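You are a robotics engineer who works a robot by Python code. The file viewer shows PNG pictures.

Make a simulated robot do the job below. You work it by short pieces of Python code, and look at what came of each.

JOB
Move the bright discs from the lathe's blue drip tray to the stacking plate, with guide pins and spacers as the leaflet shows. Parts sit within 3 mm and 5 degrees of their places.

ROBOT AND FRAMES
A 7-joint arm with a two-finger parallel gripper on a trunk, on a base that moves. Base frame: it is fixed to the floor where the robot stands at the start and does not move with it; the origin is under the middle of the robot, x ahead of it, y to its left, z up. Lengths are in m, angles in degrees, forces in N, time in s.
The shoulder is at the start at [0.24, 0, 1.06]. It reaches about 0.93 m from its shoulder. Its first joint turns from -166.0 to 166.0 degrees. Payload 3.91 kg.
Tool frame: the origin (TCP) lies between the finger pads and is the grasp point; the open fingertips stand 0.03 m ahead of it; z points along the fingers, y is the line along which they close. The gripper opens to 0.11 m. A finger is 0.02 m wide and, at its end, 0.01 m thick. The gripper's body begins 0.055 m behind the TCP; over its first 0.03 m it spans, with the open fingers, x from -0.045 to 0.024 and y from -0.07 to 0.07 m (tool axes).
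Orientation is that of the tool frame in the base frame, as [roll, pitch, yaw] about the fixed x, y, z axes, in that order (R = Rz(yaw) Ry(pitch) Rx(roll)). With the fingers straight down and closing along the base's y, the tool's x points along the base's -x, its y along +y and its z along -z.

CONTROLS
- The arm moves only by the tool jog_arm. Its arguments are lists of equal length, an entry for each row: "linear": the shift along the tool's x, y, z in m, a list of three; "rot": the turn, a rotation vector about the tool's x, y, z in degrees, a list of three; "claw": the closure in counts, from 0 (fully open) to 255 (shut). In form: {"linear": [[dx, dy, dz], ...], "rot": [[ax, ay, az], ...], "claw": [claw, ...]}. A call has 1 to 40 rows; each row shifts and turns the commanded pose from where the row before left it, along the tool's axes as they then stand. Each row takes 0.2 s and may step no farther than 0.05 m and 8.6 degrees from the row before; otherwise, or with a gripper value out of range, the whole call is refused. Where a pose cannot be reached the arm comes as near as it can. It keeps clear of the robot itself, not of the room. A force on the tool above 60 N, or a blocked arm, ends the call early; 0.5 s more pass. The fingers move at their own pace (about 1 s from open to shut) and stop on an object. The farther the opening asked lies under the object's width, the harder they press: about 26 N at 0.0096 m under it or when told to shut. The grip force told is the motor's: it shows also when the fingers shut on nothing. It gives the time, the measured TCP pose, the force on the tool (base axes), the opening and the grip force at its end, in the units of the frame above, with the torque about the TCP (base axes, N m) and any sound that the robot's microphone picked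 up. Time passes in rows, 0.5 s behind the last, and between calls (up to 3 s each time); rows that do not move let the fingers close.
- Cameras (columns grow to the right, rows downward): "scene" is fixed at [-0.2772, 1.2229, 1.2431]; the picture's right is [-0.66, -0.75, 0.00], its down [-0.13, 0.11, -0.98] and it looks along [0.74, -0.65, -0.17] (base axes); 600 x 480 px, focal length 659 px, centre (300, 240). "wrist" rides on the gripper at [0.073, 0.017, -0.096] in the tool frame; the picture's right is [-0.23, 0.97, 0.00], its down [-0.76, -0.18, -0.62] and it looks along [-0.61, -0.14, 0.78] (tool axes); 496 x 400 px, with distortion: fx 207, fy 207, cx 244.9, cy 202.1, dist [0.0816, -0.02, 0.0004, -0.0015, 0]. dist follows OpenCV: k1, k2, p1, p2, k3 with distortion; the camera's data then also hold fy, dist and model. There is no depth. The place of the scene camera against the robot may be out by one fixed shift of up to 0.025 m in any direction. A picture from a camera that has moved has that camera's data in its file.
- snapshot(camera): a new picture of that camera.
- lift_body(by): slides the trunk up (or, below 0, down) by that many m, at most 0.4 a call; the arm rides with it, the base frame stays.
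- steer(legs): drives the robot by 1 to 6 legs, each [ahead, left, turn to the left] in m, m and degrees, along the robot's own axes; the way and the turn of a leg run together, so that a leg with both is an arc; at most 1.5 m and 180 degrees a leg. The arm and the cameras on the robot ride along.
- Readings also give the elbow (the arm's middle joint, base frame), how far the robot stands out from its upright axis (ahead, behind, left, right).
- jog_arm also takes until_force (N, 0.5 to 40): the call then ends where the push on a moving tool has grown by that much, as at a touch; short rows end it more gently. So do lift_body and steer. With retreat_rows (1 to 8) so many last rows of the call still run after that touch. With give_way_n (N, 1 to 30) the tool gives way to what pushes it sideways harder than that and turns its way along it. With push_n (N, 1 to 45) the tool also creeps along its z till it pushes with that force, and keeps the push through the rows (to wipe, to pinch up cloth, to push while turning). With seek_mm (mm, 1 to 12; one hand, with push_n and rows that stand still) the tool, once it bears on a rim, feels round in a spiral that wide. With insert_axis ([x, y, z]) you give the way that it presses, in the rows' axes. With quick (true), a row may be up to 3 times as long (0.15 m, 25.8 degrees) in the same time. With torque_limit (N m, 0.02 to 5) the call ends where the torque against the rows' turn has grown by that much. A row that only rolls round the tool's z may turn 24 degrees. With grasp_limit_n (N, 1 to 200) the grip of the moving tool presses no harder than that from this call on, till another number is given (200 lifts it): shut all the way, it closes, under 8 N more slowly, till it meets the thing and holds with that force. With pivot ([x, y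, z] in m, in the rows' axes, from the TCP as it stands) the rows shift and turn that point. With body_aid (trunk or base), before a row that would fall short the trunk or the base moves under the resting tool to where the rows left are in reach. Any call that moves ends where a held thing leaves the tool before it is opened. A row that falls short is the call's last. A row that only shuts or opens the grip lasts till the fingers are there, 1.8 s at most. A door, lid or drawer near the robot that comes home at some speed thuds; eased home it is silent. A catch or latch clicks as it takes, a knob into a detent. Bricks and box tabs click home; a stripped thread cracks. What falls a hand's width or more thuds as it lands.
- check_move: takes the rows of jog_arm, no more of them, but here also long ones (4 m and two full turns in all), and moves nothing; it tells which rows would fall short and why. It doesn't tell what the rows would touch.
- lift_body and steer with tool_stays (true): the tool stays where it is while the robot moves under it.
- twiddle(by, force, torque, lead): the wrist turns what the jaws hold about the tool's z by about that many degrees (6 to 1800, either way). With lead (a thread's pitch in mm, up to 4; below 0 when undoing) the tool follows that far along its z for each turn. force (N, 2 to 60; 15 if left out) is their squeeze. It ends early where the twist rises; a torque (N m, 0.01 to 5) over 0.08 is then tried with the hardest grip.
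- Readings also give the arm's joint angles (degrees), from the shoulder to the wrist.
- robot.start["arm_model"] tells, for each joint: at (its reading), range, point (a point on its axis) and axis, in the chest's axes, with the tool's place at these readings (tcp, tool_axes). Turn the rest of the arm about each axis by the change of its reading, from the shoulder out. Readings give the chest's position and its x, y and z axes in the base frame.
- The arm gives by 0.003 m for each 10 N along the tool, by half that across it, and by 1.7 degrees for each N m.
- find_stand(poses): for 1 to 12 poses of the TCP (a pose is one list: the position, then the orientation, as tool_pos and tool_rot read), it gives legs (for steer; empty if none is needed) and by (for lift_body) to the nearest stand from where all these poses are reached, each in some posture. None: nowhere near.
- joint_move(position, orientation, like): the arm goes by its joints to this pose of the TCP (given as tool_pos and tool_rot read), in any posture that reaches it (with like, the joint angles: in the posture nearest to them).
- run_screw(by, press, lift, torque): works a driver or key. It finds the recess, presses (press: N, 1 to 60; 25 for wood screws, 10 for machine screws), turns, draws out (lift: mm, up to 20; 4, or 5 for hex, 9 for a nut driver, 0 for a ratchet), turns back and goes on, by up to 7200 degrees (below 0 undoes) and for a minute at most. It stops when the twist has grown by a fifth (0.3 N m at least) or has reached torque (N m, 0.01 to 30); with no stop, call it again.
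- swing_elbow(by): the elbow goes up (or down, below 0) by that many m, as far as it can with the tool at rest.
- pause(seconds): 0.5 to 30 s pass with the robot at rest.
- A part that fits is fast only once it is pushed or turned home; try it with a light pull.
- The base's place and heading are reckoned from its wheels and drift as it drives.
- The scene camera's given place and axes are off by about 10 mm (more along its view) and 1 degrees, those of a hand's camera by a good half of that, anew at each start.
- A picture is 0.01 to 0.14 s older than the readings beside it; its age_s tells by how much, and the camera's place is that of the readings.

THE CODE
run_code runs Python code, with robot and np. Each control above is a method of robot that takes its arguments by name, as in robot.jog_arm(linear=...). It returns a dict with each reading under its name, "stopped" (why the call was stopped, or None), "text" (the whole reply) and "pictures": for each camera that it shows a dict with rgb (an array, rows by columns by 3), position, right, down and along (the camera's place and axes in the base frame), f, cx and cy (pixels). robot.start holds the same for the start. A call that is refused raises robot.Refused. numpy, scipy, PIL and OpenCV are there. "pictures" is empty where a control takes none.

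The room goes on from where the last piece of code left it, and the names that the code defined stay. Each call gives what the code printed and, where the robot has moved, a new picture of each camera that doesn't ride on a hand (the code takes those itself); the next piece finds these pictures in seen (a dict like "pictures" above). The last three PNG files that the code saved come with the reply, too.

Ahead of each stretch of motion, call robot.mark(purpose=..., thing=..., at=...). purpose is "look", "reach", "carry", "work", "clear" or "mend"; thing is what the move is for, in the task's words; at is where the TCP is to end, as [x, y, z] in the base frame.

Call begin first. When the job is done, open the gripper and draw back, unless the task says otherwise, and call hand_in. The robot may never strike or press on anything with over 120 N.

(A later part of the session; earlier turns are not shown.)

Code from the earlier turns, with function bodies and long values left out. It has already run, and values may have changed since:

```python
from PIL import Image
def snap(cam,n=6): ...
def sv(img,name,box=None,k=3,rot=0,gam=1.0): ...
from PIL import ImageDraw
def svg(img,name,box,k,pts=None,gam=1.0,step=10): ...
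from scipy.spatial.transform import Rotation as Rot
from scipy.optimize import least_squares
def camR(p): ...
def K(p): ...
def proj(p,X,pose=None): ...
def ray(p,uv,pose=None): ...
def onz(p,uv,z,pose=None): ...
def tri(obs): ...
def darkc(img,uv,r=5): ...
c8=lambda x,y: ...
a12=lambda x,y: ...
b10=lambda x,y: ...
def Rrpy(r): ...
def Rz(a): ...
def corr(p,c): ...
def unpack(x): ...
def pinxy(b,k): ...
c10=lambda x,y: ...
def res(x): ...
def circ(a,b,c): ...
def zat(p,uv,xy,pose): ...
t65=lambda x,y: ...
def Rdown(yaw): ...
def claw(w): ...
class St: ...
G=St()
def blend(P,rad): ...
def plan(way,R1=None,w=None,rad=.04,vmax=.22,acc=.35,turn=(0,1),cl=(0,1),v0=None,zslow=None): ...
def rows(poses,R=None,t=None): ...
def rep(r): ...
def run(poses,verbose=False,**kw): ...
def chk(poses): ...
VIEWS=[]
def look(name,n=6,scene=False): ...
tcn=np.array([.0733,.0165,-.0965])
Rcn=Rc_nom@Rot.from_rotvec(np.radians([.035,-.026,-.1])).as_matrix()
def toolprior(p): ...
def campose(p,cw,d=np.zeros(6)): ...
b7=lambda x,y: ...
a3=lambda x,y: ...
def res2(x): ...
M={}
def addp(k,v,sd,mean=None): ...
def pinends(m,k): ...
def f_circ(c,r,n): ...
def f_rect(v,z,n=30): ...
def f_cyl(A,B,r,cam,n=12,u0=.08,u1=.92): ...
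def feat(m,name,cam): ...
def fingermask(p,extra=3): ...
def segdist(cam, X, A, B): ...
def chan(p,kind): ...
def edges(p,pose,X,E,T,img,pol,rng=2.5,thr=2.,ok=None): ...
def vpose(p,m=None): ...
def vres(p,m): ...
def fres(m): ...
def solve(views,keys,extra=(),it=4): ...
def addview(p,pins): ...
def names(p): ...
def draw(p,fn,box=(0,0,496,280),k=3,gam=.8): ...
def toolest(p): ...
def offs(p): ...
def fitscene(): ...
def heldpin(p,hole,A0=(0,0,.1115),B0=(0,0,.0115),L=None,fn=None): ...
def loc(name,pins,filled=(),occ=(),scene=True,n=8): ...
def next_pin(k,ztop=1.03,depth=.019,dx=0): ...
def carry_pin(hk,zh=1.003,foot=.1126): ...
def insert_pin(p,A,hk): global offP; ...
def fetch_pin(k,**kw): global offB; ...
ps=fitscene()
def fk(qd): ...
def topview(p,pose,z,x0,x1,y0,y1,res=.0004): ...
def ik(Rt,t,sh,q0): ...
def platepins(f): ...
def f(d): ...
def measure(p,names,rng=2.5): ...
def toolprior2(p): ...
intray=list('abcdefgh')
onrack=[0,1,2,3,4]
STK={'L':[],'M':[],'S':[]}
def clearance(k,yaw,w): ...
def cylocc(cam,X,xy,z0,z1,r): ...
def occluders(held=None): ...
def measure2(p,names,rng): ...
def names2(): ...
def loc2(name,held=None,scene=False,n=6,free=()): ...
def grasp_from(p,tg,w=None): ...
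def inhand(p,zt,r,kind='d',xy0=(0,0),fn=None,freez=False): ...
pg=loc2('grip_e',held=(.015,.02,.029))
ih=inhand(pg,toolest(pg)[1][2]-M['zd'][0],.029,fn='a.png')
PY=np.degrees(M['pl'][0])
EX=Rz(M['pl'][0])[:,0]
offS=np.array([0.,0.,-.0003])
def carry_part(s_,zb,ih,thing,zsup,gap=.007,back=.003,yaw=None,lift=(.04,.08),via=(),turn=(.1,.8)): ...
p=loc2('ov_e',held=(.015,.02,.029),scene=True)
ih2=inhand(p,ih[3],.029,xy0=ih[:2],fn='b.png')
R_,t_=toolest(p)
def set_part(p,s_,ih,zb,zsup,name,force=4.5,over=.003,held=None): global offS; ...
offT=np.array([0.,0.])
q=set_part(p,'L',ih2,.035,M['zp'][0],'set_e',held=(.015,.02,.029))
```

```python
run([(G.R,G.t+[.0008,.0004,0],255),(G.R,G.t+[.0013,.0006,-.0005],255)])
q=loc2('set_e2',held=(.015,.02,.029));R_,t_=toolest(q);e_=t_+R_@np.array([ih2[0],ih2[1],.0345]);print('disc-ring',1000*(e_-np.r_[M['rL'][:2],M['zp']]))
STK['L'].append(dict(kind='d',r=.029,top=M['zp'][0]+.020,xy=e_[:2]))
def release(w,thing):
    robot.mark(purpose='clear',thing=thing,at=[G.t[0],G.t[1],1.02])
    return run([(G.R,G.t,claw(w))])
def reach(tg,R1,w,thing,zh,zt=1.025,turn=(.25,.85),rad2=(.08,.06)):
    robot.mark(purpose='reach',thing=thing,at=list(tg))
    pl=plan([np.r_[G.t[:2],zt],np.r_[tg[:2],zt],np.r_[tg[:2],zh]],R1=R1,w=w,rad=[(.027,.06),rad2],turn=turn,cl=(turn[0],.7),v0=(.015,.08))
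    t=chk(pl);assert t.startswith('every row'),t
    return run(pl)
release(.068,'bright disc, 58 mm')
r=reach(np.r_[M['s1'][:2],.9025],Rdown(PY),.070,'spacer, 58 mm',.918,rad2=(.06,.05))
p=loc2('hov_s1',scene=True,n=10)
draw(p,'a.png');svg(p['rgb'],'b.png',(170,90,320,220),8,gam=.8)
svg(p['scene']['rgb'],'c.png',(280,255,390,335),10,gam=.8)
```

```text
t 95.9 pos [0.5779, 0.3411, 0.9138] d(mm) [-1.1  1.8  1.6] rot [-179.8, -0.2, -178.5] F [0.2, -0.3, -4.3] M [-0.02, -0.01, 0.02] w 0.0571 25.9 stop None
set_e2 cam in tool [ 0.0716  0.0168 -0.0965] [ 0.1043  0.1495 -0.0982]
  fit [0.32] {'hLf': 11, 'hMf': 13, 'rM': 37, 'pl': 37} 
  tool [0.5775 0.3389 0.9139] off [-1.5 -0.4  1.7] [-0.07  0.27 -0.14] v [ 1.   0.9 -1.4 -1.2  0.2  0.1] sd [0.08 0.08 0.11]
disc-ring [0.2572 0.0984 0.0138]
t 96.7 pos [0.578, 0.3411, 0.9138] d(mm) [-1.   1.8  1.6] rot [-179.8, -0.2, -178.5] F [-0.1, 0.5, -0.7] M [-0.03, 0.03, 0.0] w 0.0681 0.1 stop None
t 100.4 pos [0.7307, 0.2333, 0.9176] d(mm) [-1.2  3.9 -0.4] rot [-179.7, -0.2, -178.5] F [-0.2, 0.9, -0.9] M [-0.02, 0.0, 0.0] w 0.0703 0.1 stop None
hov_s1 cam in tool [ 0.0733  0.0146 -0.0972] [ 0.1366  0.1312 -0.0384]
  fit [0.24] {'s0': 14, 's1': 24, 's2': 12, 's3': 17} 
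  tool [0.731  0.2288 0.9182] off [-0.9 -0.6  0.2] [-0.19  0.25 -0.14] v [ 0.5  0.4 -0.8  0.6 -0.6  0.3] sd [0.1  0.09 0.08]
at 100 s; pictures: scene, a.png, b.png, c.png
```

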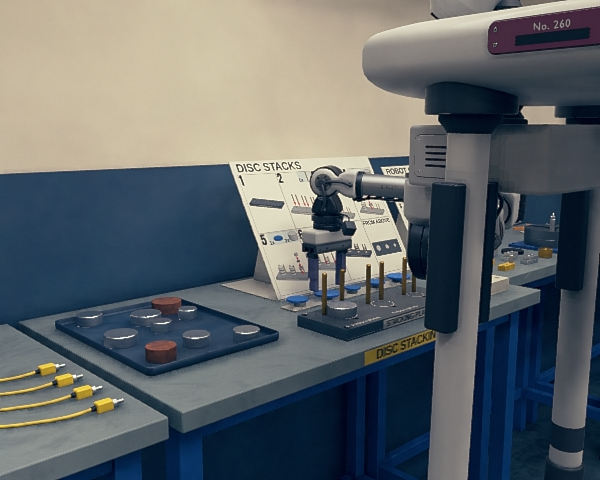

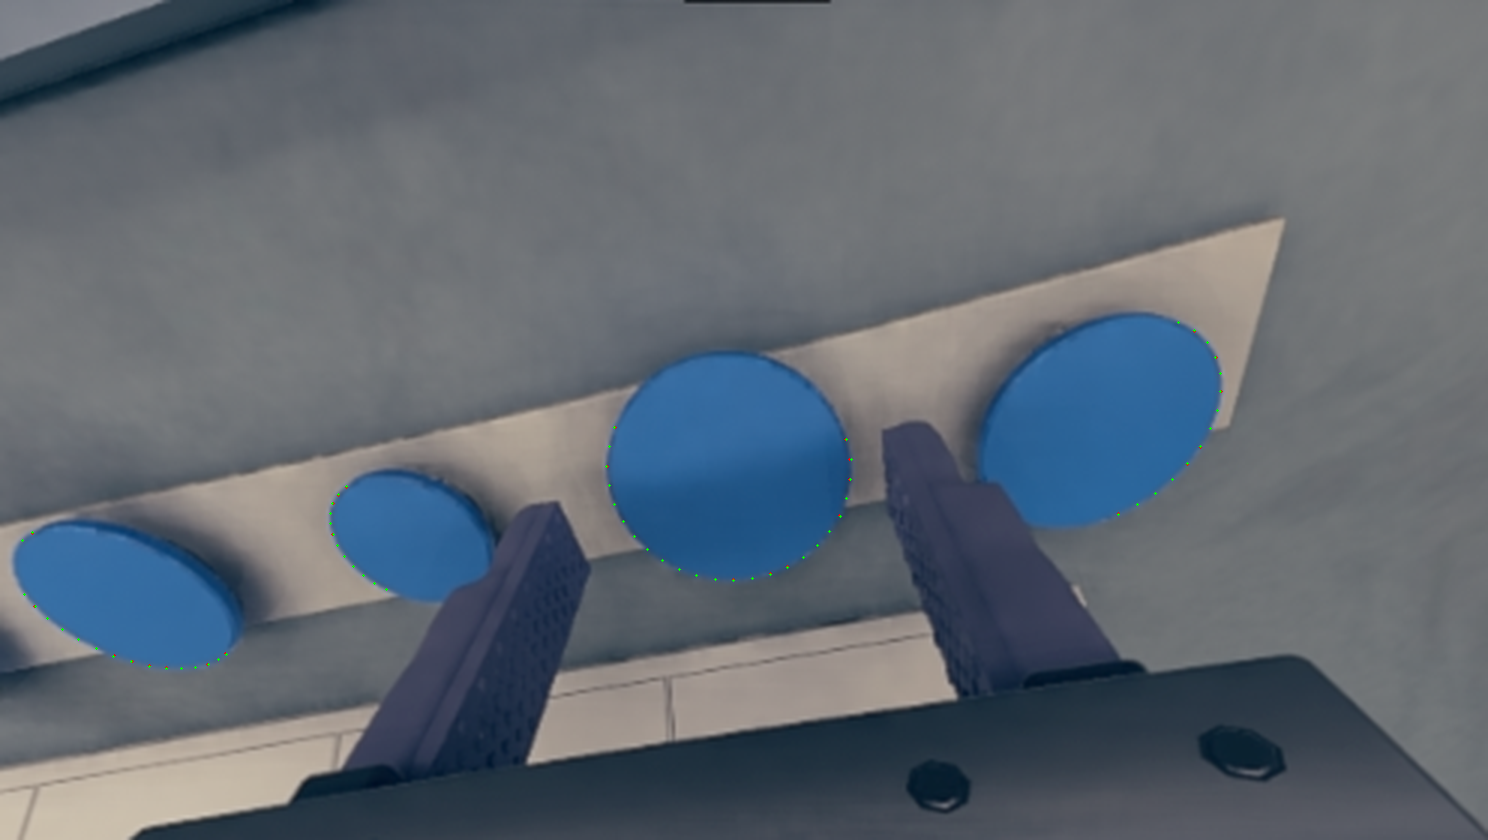

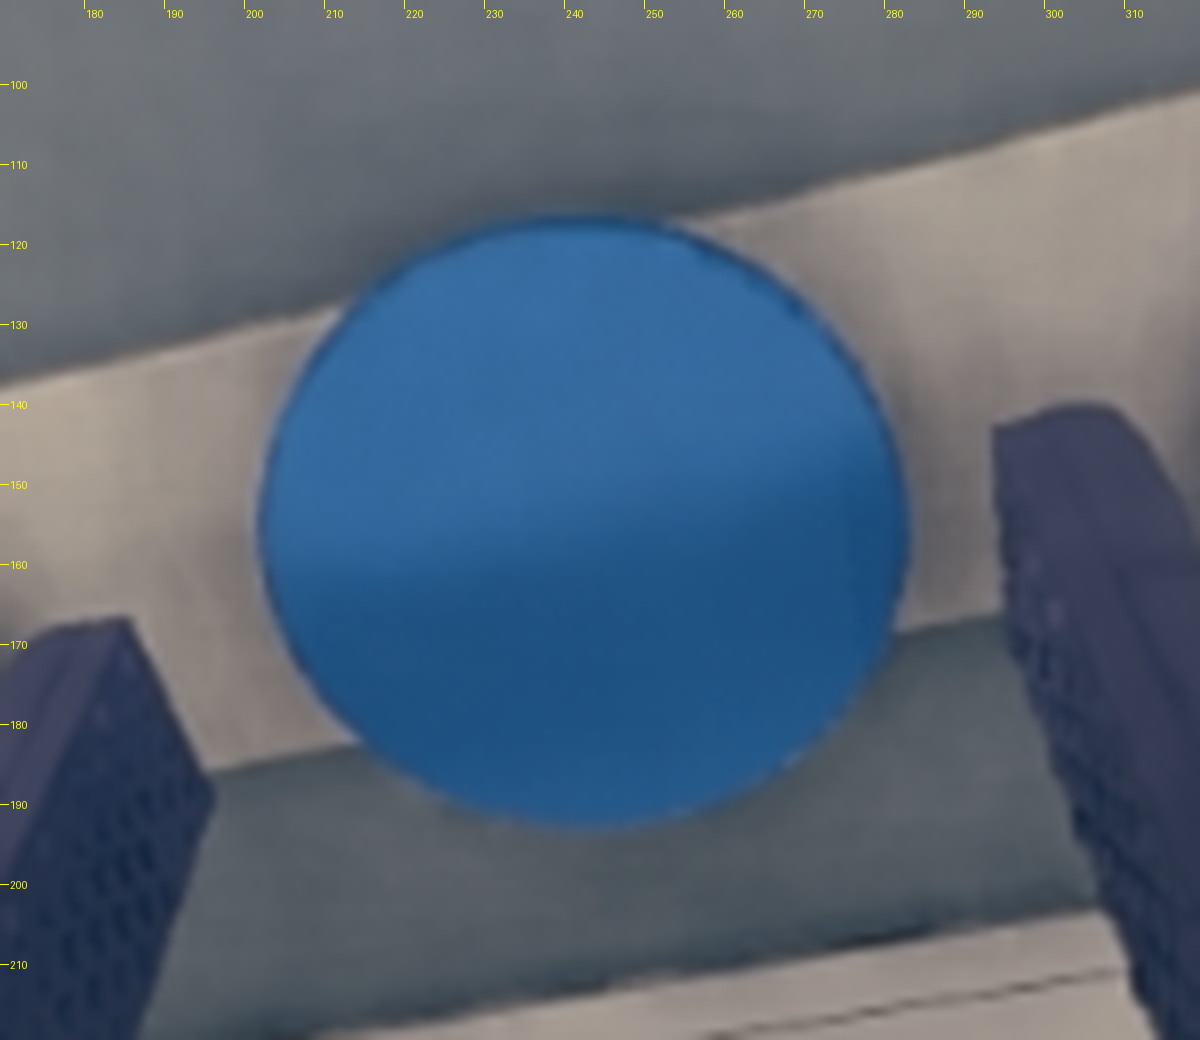

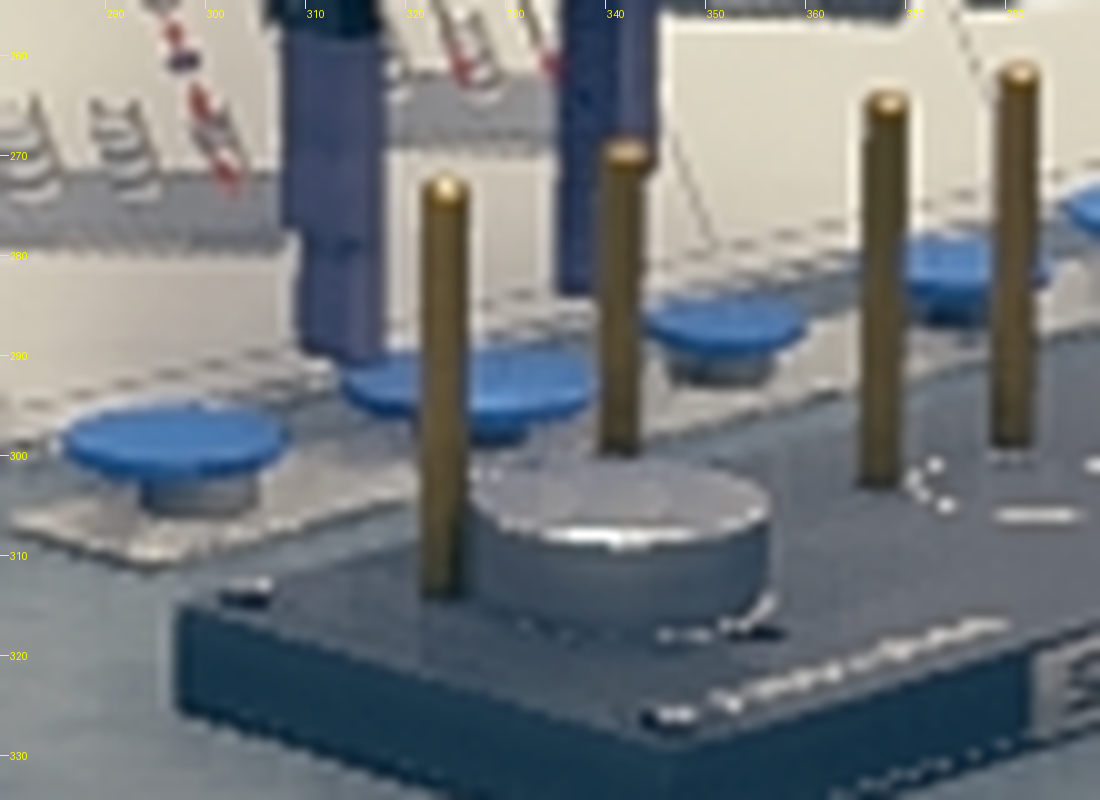

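```python
def fitspacers(views,ids):
    x=np.r_[M['zs'],.004,np.concatenate([M['s%d'%i] for i in ids])];z=np.array([0,0,1.])
    def F(x,j,cam):
        c=x[2+3*j:5+3*j];X,E=f_circ(np.r_[c[:2],x[0]],c[2],60);tw=((cam-X)[:,:2]*E[:,:2]).sum(1)
        X[tw>0,2]-=x[1];return X,E,np.cross(z,E)
    for rng in(2.5,1.5):
        ms=[]
        for p in views:
            po=vpose(p)
            for j in range(len(ids)):
                X,E,T=F(x,j,po[1]);ok=np.ones(len(X),bool)
                for k,(xy,z0,z1,r_) in p.get('occ2',{}).items(): ok&=~cylocc(po[1],X,xy,z0,z1+.001,r_+.002)
                for A,B,r_ in p.get('occ',[]): ok&=segdist(po[1],X,A,B)>r_+.002
                e=edges(p,po,X,E,T,p['f32'][...,0],1,rng,6,ok)
                if len(e[0])>4: ms.append((p,po,j,e))
        def f(x): return np.concatenate([((proj(p,F(x,j,po[1])[0][e[0]],po)-e[1])*e[2]).sum(1)/.3 for p,po,j,e in ms])
        o=least_squares(f,x,x_scale=.001,loss='cauchy');x=o.x
    print('top,thick',x[:2],x[2:].reshape(-1,3),np.median(np.abs(o.fun)));return x
xs=fitspacers([v for v in VIEWS if v['name'] in('hov_s1','tray0','overLl','overLr','overMl','overMr','overSl','overSr','inSr','start')],[0,1,2,3,4])
xs1=fitspacers([p],[0,1,2,3])
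# disc height and fingertip height from the scene camera
S=p['scene'];R_,t_=toolest(p)
tips=[t_+R_@np.array([x,y,.03]) for x in(-.0092,.0092) for y in(.035,.045,-.035,-.045)]
c=STK['L'][0]['xy']
pts_=np.vstack([tips,f_circ(np.r_[c,M['zp']+.020],.028,16)[0],f_circ(np.r_[c,M['zp']],.028,16)[0],f_circ(np.r_[M['s0'][:2],xs[0]],.024,16)[0],f_circ(np.r_[M['s0'][:2],xs[0]-xs[1]],.024,16)[0]])
svg(S['rgb'],'c.png',(280,270,365,325),16,gam=.8,pts=proj(S,pts_,ps))
```

```text
top,thick [0.8751 0.0037] [[ 0.7378  0.3111  0.0237]
 [ 0.7319  0.2294  0.0288]
 [ 0.733   0.1471  0.0188]
 [ 0.7361  0.0653  0.0237]
 [ 0.7391 -0.0227  0.0287]] 0.40404539324159655
top,thick [0.9937 0.0004] [[0.6738 0.2552 0.0029]
 [0.673  0.2453 0.0035]
 [0.6732 0.2352 0.0023]
 [0.6735 0.2252 0.0029]] 0.265104640386734
at 100 s; pictures: c.png
```

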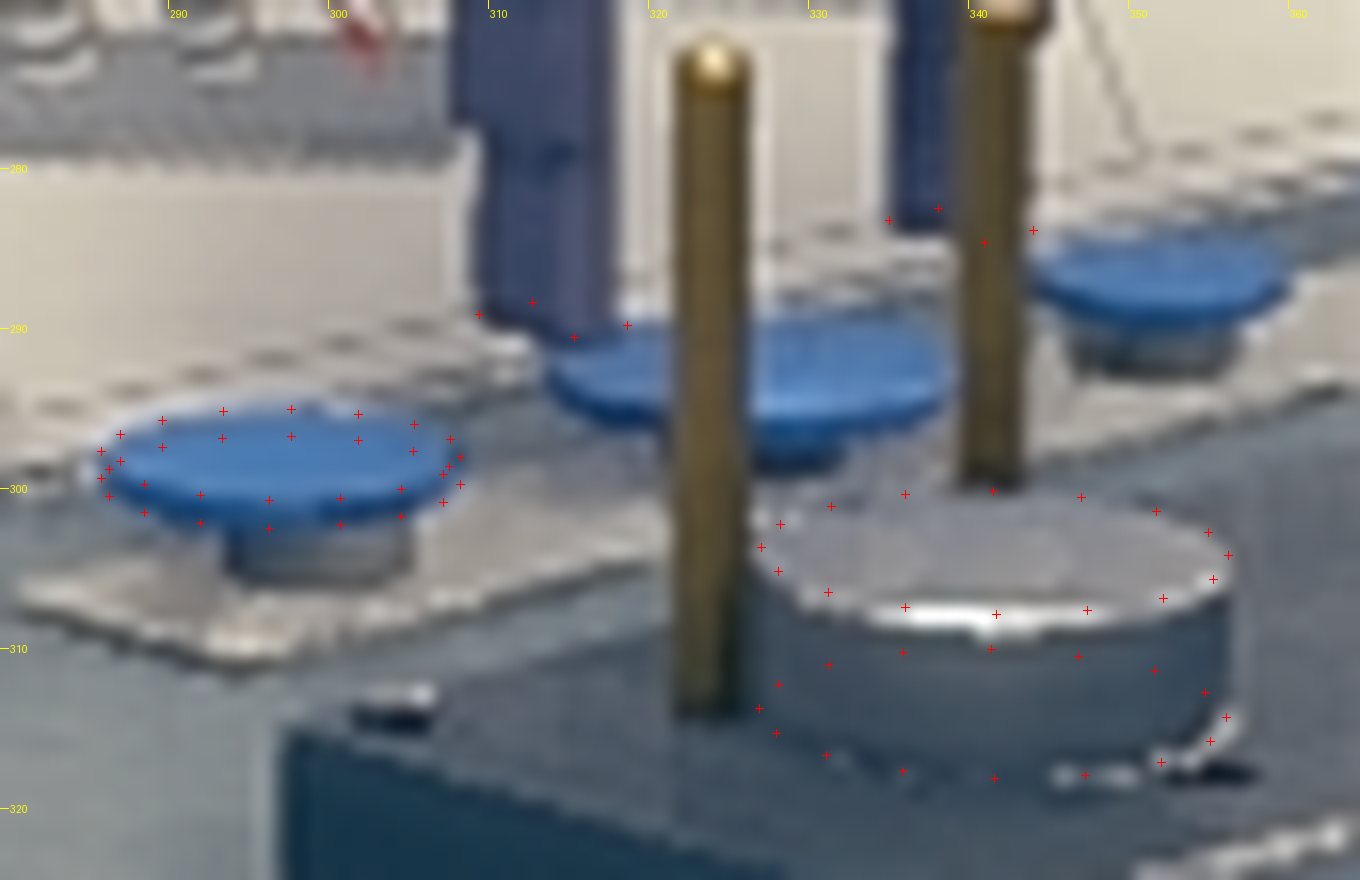

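```python
ZSB=.8714
def inhand_s(p,zt,r,fn=None):
    pc=(Rcn@Rot.from_rotvec(M['cw'][:3]).as_matrix(),tcn+M['cw'][3:]);pp=dict(p);pp['mask']=fingermask(p,2);x=np.r_[0,0,zt]
    def F(x):
        X,E=f_circ(np.array([x[0],x[1],x[2]]),r,72);tw=((pc[1]-X)[:,:2]*E[:,:2]).sum(1);X[tw>0,2]+=.0037;return X,E,np.cross([0,0,1.],E)
    for rng in(5,2.5,1.5):
        X,E,T=F(x);idx,uv,n=edges(pp,pc,X,E,T,chan(p,'br'),-1,rng,6)
        f=lambda x:np.r_[((proj(p,F(x)[0][idx],pc)-uv)*n).sum(1)/.4,(x[2]-zt)/.00015,x[1]/.001]
        o=least_squares(f,x,x_scale=.001,loss='cauchy');x=o.x
    print('  in hand (mm) x,y,z',(1000*x).round(2),'n',len(idx),'med',np.median(np.abs(o.fun)).round(2))
    if fn:
        box=(150,80,340,250);k=6;im=Image.fromarray((255*(p['rgb']/255.)**.8).astype(np.uint8)).crop(box);im=im.resize((im.width*k,im.height*k),Image.LANCZOS);d=ImageDraw.Draw(im)
        for q,cc in((proj(p,F(x)[0],pc),(255,0,0)),(uv,(0,255,0))):
            for u in q:
                X=(u[0]+.5-box[0])*k;Y=(u[1]+.5-box[1])*k;d.ellipse([X-1.5,Y-1.5,X+1.5,Y+1.5],fill=cc)
        im.save(fn)
    return np.array([x[0],x[1],r,x[2]])
r=grasp_from(p,np.r_[M['s1'][:2],ZSB+.0296])
onrack.remove(1)
pg=loc2('grip_s1',held=(.026,.004,.029),scene=True)
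ih=inhand_s(pg,toolest(pg)[1][2]-.8751,.0288,fn='a.png')
svg(pg['scene']['rgb'],'c.png',(280,270,365,325),14,gam=.8)
```

```text
t 102.5 pos [0.7311, 0.2335, 0.9017] d(mm) [-1.5  3.6  0.9] rot [-179.7, -0.3, -178.5] F [-0.9, 0.6, -0.2] M [0.0, 0.01, -0.02] w 0.0567 25.6 stop None
grip_s1 cam in tool [ 0.0727  0.0153 -0.0969] [-0.0716  0.0532  0.0364]
  fit [0.28] {'s0': 17, 's2': 14, 's3': 10} 
  tool [0.7317 0.2298 0.9007] off [-0.9 -0.1 -0. ] [-0.22  0.25 -0.16] v [ 0.4  0.5 -0.2  0.5 -0.  -1.2] sd [0.09 0.15 0.07]
  in hand (mm) x,y,z [-0.67 -0.18 25.73] n 53 med 0.22
at 103 s; pictures: scene, a.png, c.png
```

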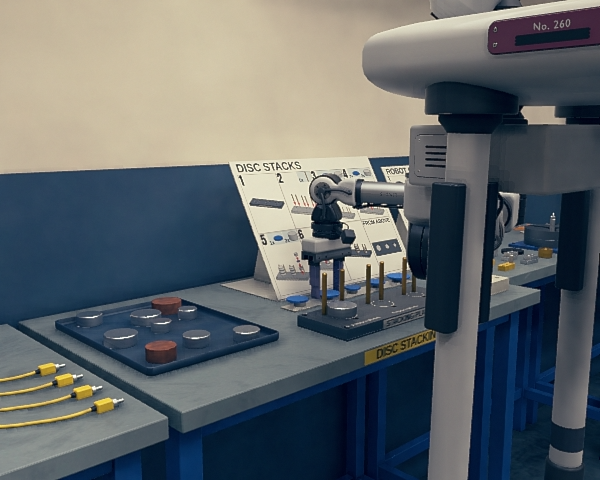

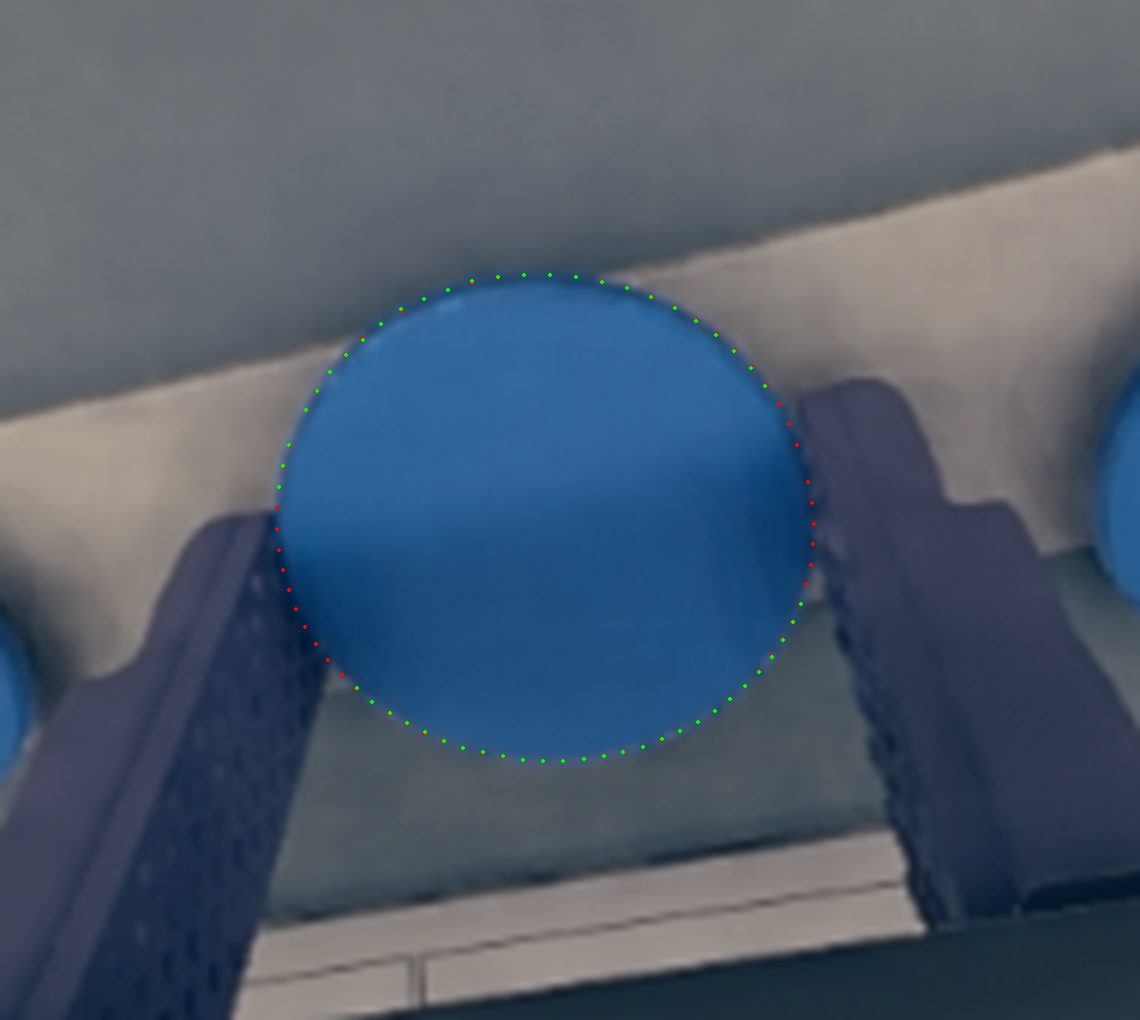

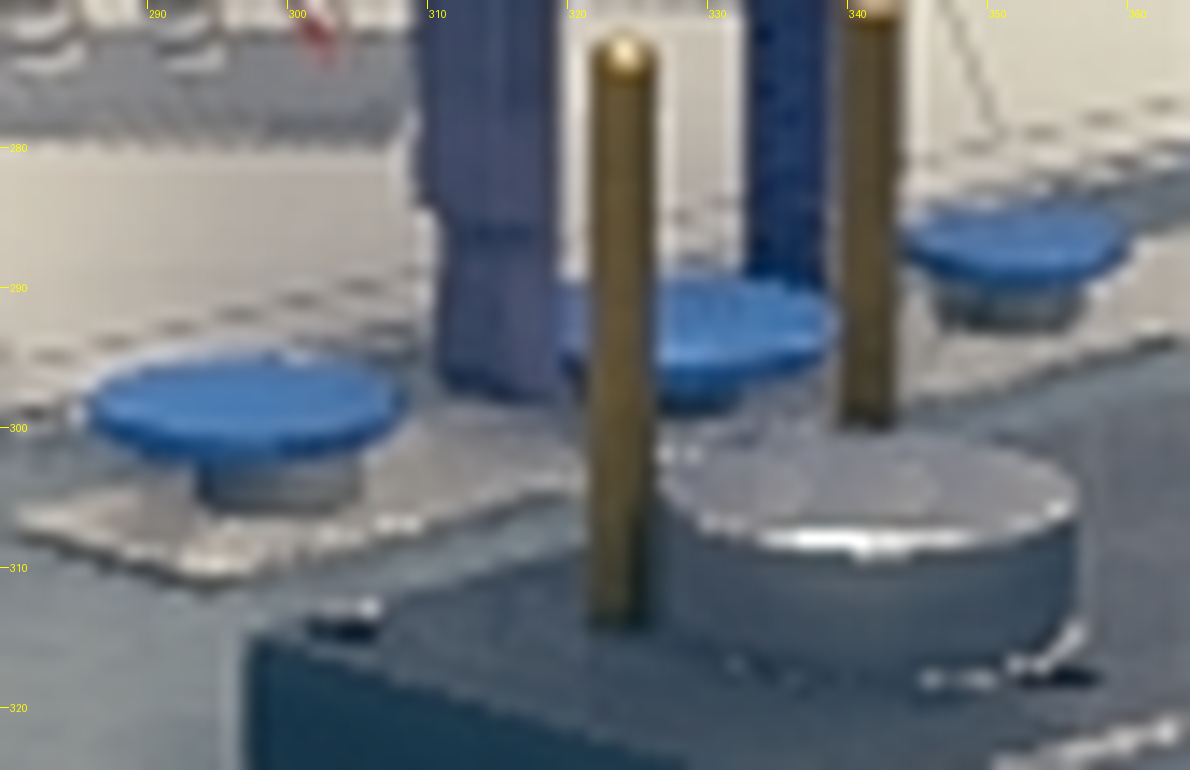

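```python
offS=np.array([-.001,-.0004,.0008]);offT=np.array([-.0013,-.0004])
zb=ih[3]+.0037
r=carry_part('L',zb,ih,'spacer, 58 mm',STK['L'][-1]['top'],gap=.006,back=.002,lift=(.09,.06))
p=loc2('ov_s1',held=(.025,.005,.029),scene=True)
ih2=inhand_s(p,ih[3],.0288)
R_,t_=toolest(p);print('part-ring',1000*(t_+R_@np.array([ih2[0],ih2[1],zb])-np.r_[M['rL'][:2],STK['L'][-1]['top']]))
draw(p,'a.png');svg(p['scene']['rgb'],'c.png',(300,255,390,335),10,gam=.8)
```

```text
t 106.3 pos [0.5755, 0.3426, 0.9346] d(mm) [0.1 3.4 0.6] rot [-179.8, -0.2, -178.4] F [-0.1, 0.2, -0.8] M [-0.01, -0.03, 0.0] w 0.0567 25.7 stop None
ov_s1 cam in tool [ 0.0744  0.016  -0.098 ] [ 0.0441  0.0554 -0.1704]
  fit [0.25] {'hLf': 9, 'hMf': 14, 'rM': 37, 'rS': 4, 'pl': 37, 'dh': 8} 
  tool [0.5745 0.3394 0.9351] off [-0.9  0.3  1.1] [-0.14  0.23 -0.05] v [ 0.9  0.5 -1.5 -0.5 -0.3 -0.2] sd [0.09 0.08 0.07]
  in hand (mm) x,y,z [-0.75 -0.2  25.76] n 53 med 0.4
part-ring [-1.9608  0.5243  6.3166]
at 106 s; pictures: scene, a.png, c.png
```

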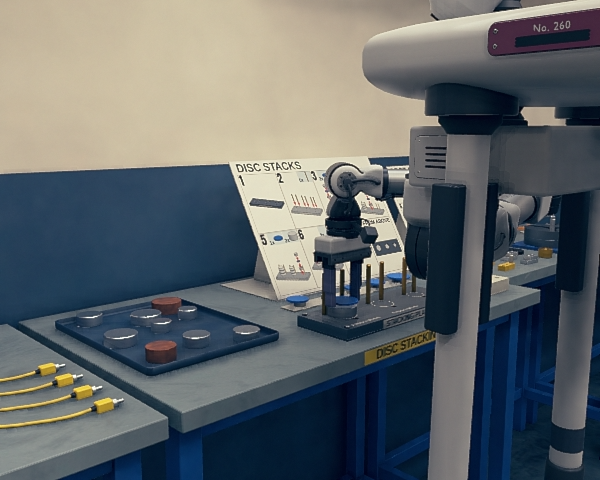

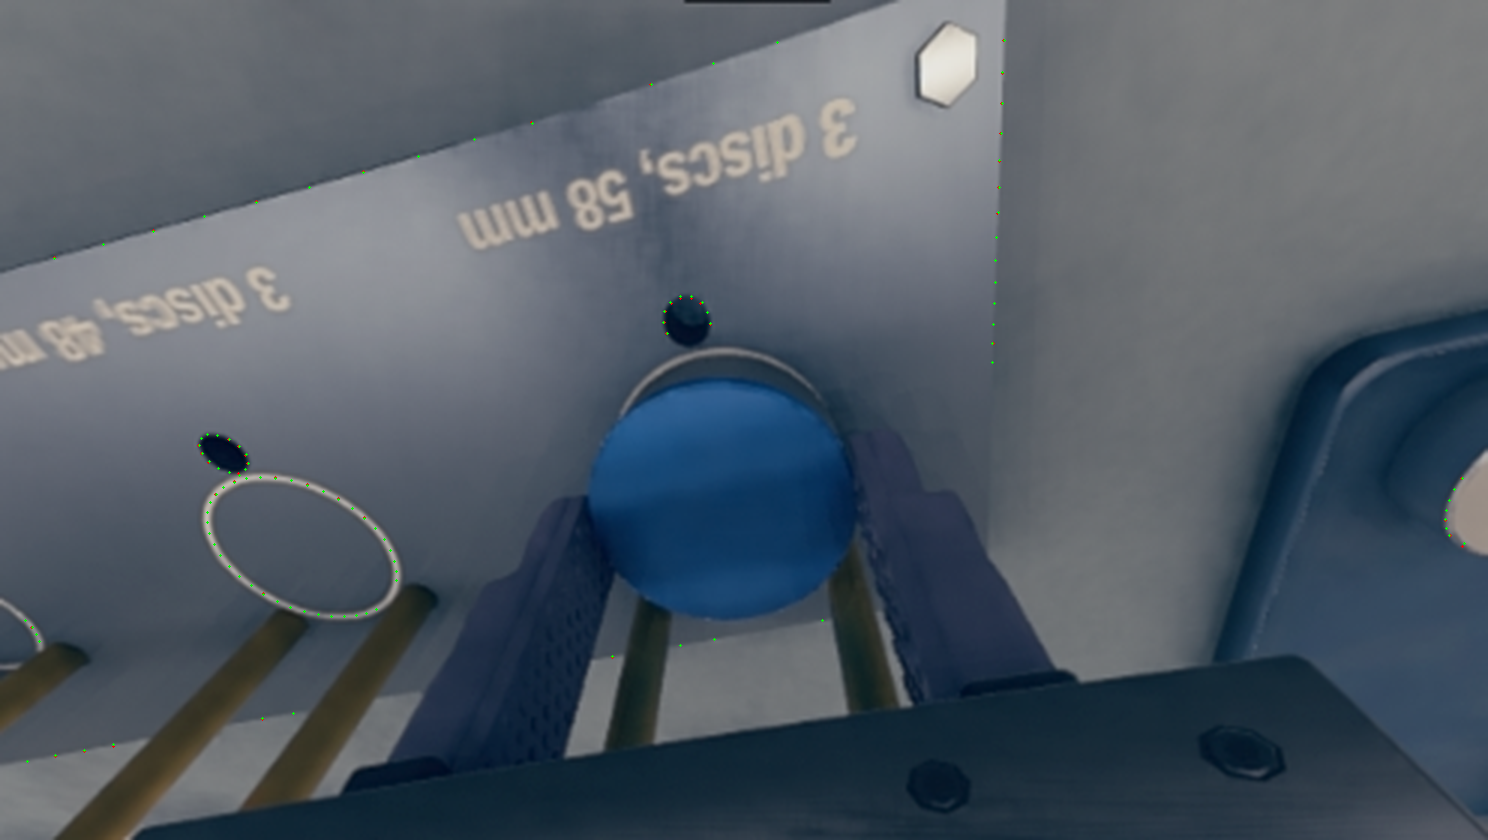

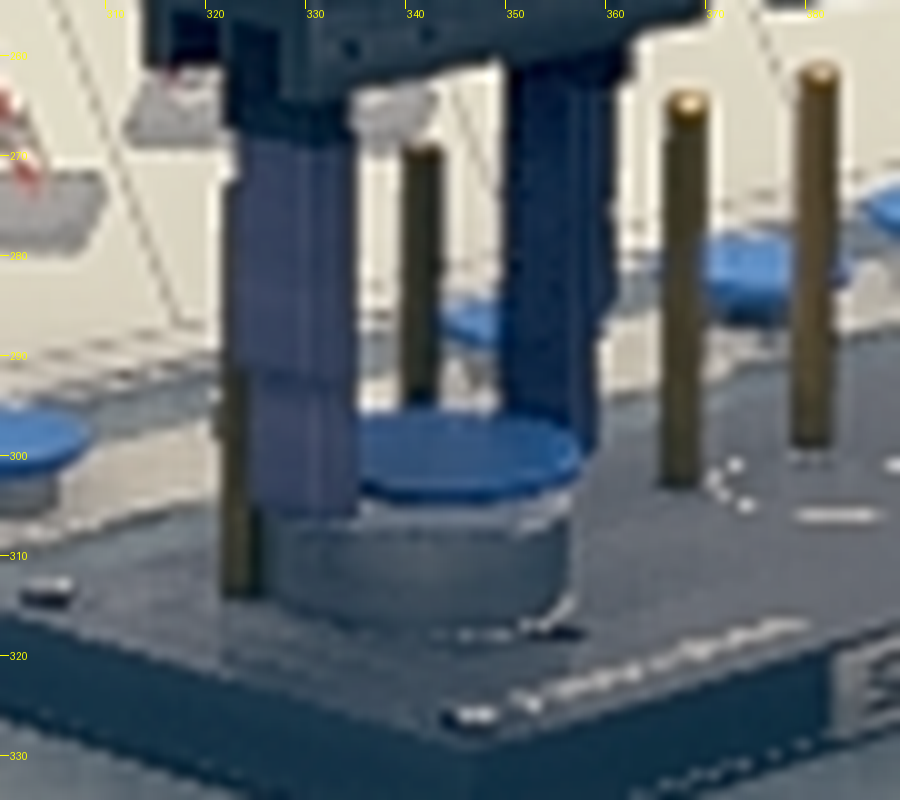

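```python
def ov(p,fn,box,k,circles,gam=.7):
    po=vpose(p);im=Image.fromarray((255*(p['rgb']/255.)**gam).astype(np.uint8)).crop(box);im=im.resize((im.width*k,im.height*k),Image.LANCZOS);d=ImageDraw.Draw(im)
    for c,r_,cc in circles:
        for u in proj(p,f_circ(np.array(c),r_,40)[0],po):
            X=(u[0]+.5-box[0])*k;Y=(u[1]+.5-box[1])*k;d.ellipse([X-1.5,Y-1.5,X+1.5,Y+1.5],fill=cc)
    im.save(fn)
c=STK['L'][0]['xy'];zp=M['zp'][0]
cs=[(np.r_[M['rL'][:2],zp],M['rL'][2],(255,0,0)),(np.r_[c,zp+.001],.029,(0,255,0)),(np.r_[c,zp+.019],.029,(255,255,0)),(np.r_[M['hLf'],zp],.005,(255,0,255))]
ov(p,'a.png',(195,90,290,160),13,cs)
ov([v for v in VIEWS if v['name']=='set_e2'][0],'b.png',(195,95,290,165),13,cs)
```

```text
at 106 s; pictures: a.png, b.png
```

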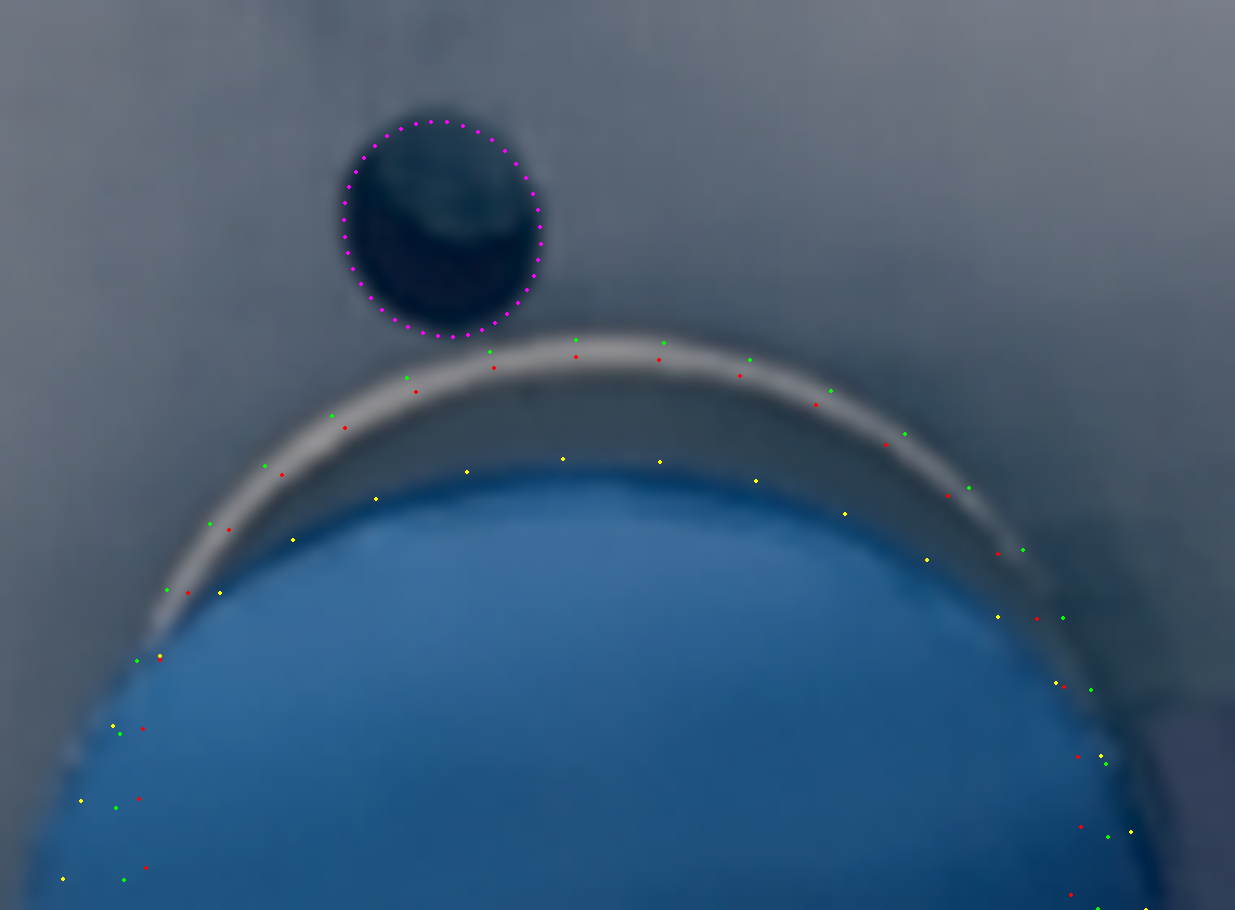

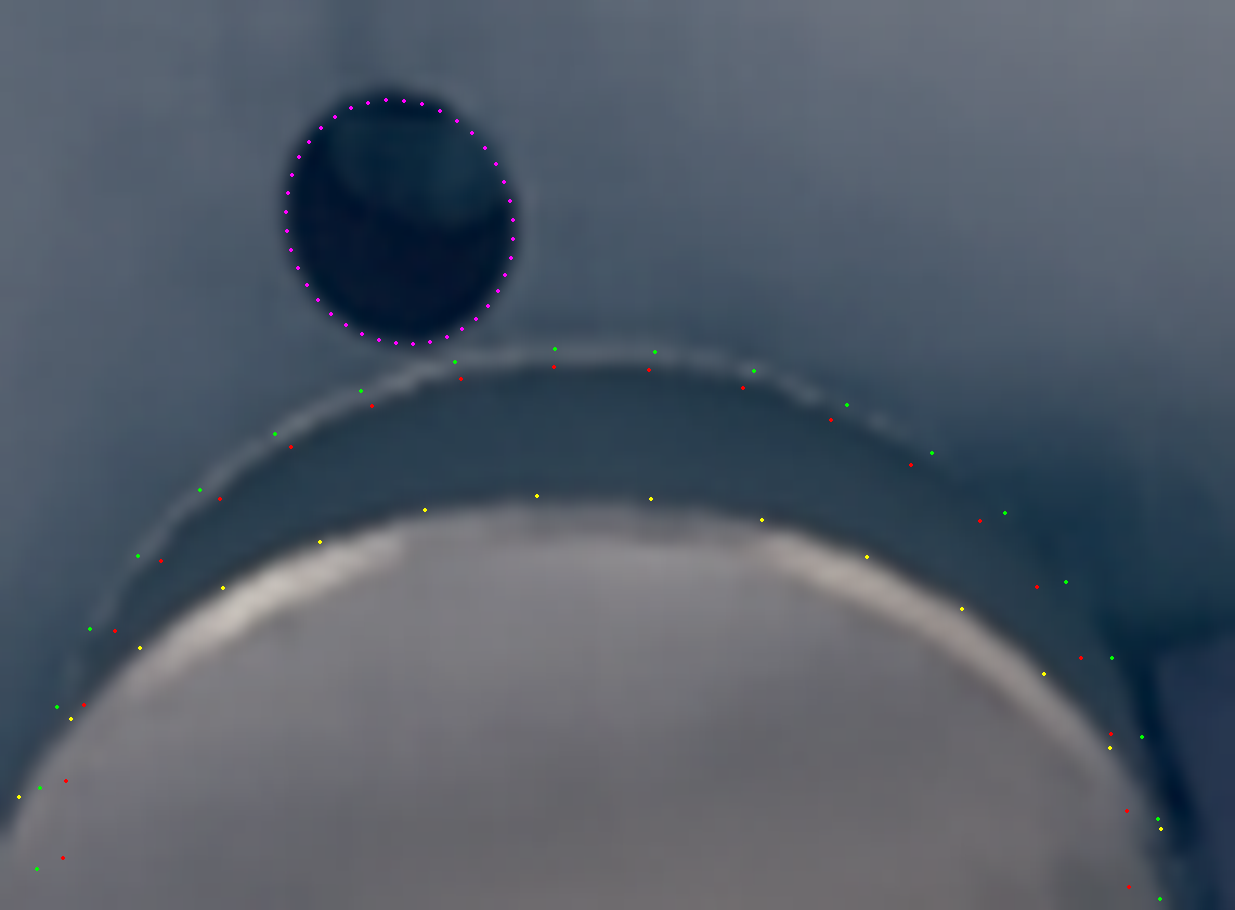

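```python
def set_part(p,s_,ih,zb,zsup,name,force=4.5,over=.003,held=None,aim=.0004):
    global offS
    R_,t_=toolest(p);d=np.r_[M['r'+s_][:2],zsup]+EX*aim-(t_+R_@np.array([ih[0],ih[1],zb]));gap=-d[2]
    d[:2]+=.7*(offs(p)[0][:2]-offT)
    print('  move',(1000*d).round(1))
    zs_=np.r_[(gap-.0015)*np.array([.25,.6,.85,1]),gap+np.arange(-.0005,over+.0001,.001)];fr=[.35,.75,1]
    t0_=G.t.copy();pl=[(G.R,t0_+np.r_[d[:2]*(fr[i] if i<3 else 1),-z_],255) for i,z_ in enumerate(zs_)]
    r=robot.jog_arm(**rows(pl),until_force=force);G.R,G.t,G.c=pl[-1];G.last=r;rep(r)
    q=loc2(name,held=held)
    dz=toolest(p)[1][2]-toolest(q)[1][2]
    if r['stopped']: G.t=np.r_[G.t[:2],t0_[2]-dz];q['cmd']=(G.R,G.t.copy())
    offS=.5*offS+.5*offs(q)[0]
    R_,t_=toolest(q);q['err']=t_+R_@np.array([ih[0],ih[1],zb])-np.r_[M['r'+s_][:2],zsup];print('  part-ring',(1000*q['err']).round(1))
    return q
q=set_part(p,'L',ih2,zb,STK['L'][-1]['top'],'set_s1',force=3,over=.0025,held=(.025,.005,.029))
ih3=inhand_s(q,ih[3],.0288)
svg(snap('scene',2)['rgb'],'c.png',(300,255,390,335),10,gam=.8)
ov(q,'a.png',(185,85,300,215),8,cs)
```

```text
move [ 2.6 -0.  -6.3]
t 108.0 pos [0.5767, 0.3415, 0.9301] d(mm) [-1.3  2.4  4.9] rot [-179.8, -0.3, -178.4] F [-0.2, 0.2, 0.5] M [0.0, 0.01, 0.02] w 0.0567 25.8 stop stopped in row 6: the force on the tool changed by as much as was asked; the commanded pose now lies on the row's line, as far along as the tool got
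set_s1 cam in tool [ 0.0742  0.0156 -0.0981] [-0.0709 -0.0723 -0.0644]
  fit [0.26] {'hLf': 9, 'hMf': 14, 'rM': 37, 'pl': 41, 'dh': 5} 
  tool [0.5764 0.3391 0.9315] off [-1.7 -0.   6.3] [-0.2   0.27 -0.09] v [ 0.4  0.5 -0.8  0.1  0.8  0.6] sd [0.08 0.09 0.08]
  part-ring [-0.1  0.2  2.7]
  in hand (mm) x,y,z [-0.75 -0.17 25.76] n 53 med 0.46
at 108 s; pictures: scene, c.png, a.png
```

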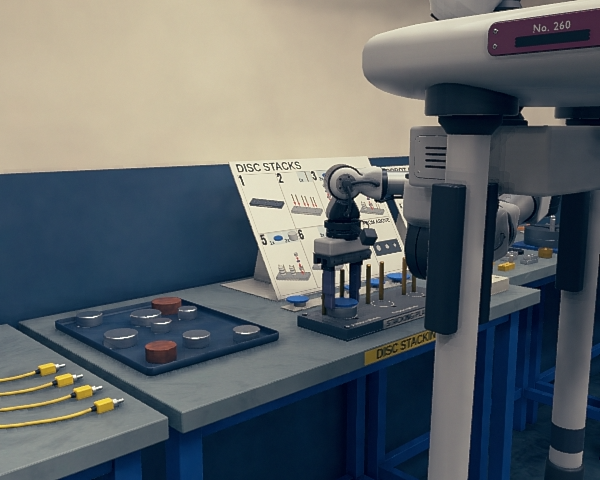

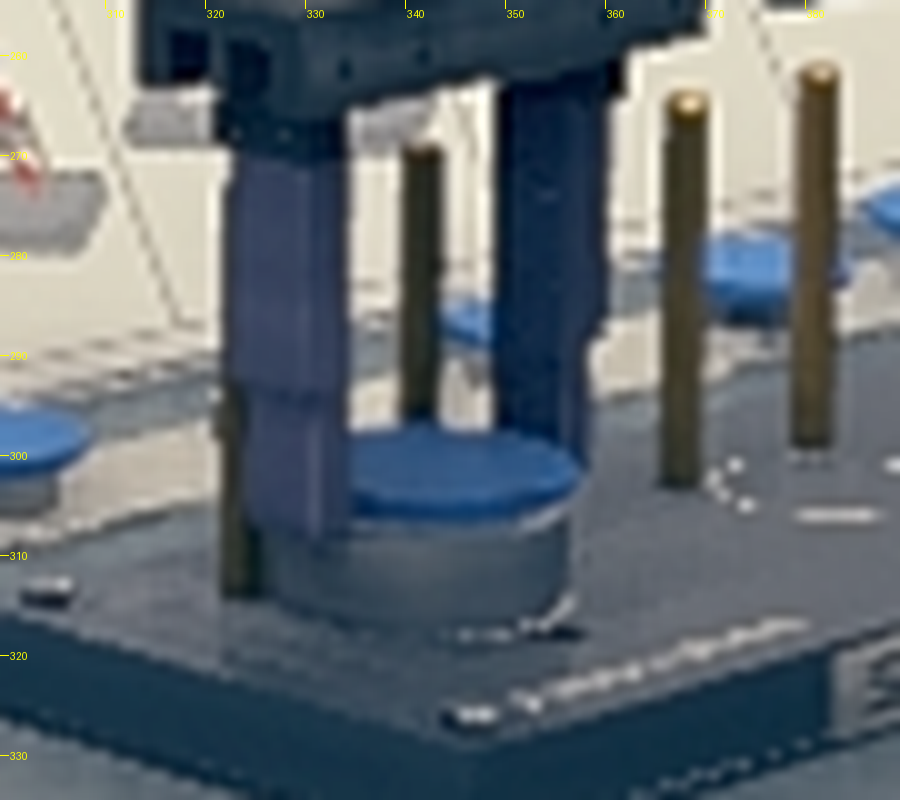

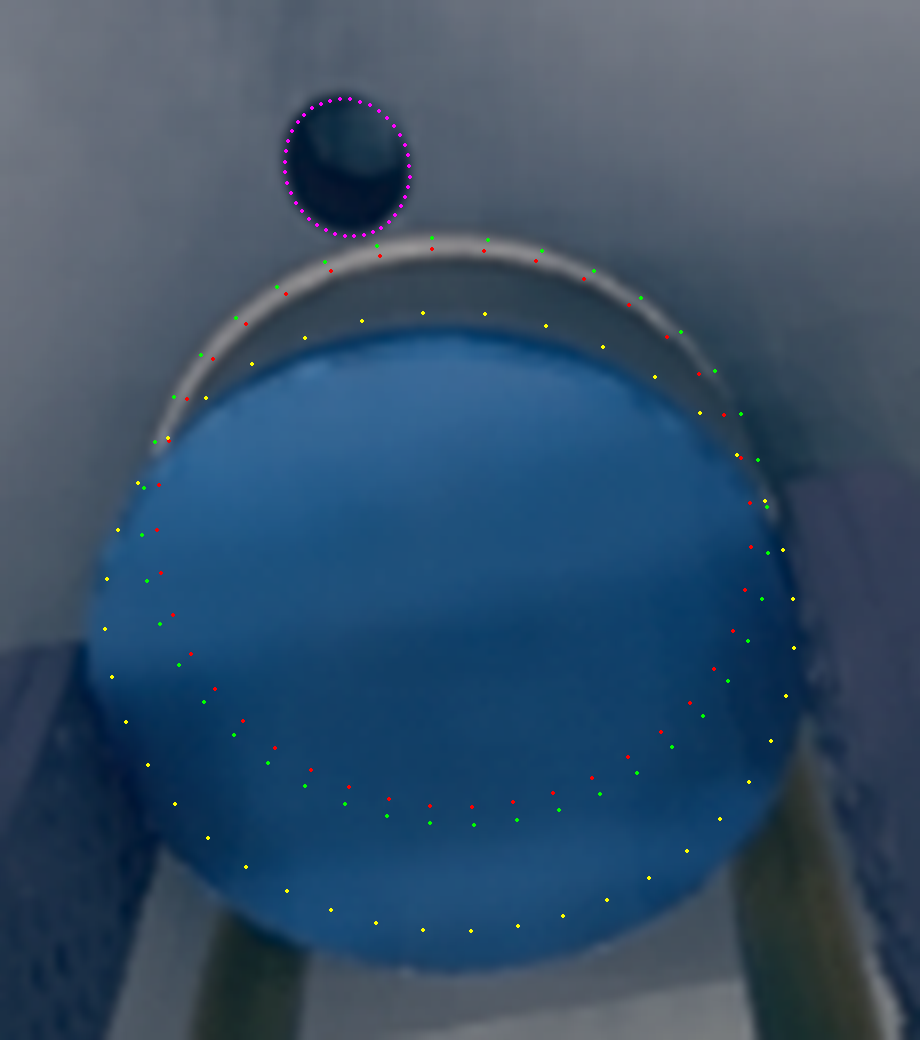

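```python
run([(G.R,G.t+[.0002,0,-.0006],255),(G.R,G.t+[.0003,0,-.0012],255)])
STK['L'].append(dict(kind='s',r=.029,top=M['zp'][0]+.024,xy=M['rL'][:2]+q['err'][:2]))
release(.068,'spacer, 58 mm')
print([(y,round(1000*clearance('b',y,.07))) for y in(-40,-30,-20,-15,-10)])
r=reach(np.r_[M['db'][:2],.895],Rdown(-22),.070,'bright disc, 58 mm',.925,rad2=(.12,.08))
p=loc2('hov_b',scene=True,free=['db','da','dc'])
draw(p,'a.png');svg(p['scene']['rgb'],'c.png',(300,255,390,335),10,gam=.8)
topview(p,vpose(p),.872,.70,.95,.47,.77,.0003).save('b.png')
```

```text
t 108.5 pos [0.5767, 0.3415, 0.9301] d(mm) [-1.6  2.4  0.9] rot [-179.7, -0.4, -178.4] F [1.5, -0.1, 2.9] M [-0.01, -0.01, 0.0] w 0.0567 26.2 stop None
t 109.3 pos [0.5762, 0.3413, 0.9301] d(mm) [-2.1  2.2  0.9] rot [-179.7, -0.4, -178.4] F [0.6, 0.1, 0.1] M [-0.02, 0.02, 0.0] w 0.0686 0.1 stop None
[(-40, 18), (-30, 16), (-20, 17), (-15, 13), (-10, 10)]
t 113.7 pos [0.8308, 0.6193, 0.924] d(mm) [-2.2  0.3 -1. ] rot [-179.9, -0.3, 157.9] F [-0.5, 0.8, -0.1] M [0.03, 0.0, 0.03] w 0.0698 0.0 stop None
hov_b cam in tool [ 0.0726  0.0187 -0.0979] [-0.0128  0.046  -0.2596]
  fit [0.4] {'da': 30, 'db': 46, 'dc': 24, 'dd': 28} 
  tool [0.833  0.6189 0.9268] off [-0.  -0.1  1.8] [ 0.02  0.39 -0.2 ] v [ 0.5  1.4 -0.8  0.8  2.   2.1] sd [0.12 0.3  0.52]
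   db [0.8353 0.6173 0.0294] [0.28 0.2  0.12]
   da [0.9008 0.7042 0.0244] [0.59 0.52 0.15]
   dc [0.81   0.5386 0.0195] [0.37 0.3  0.21]
at 114 s; pictures: scene, a.png, c.png, b.png
```

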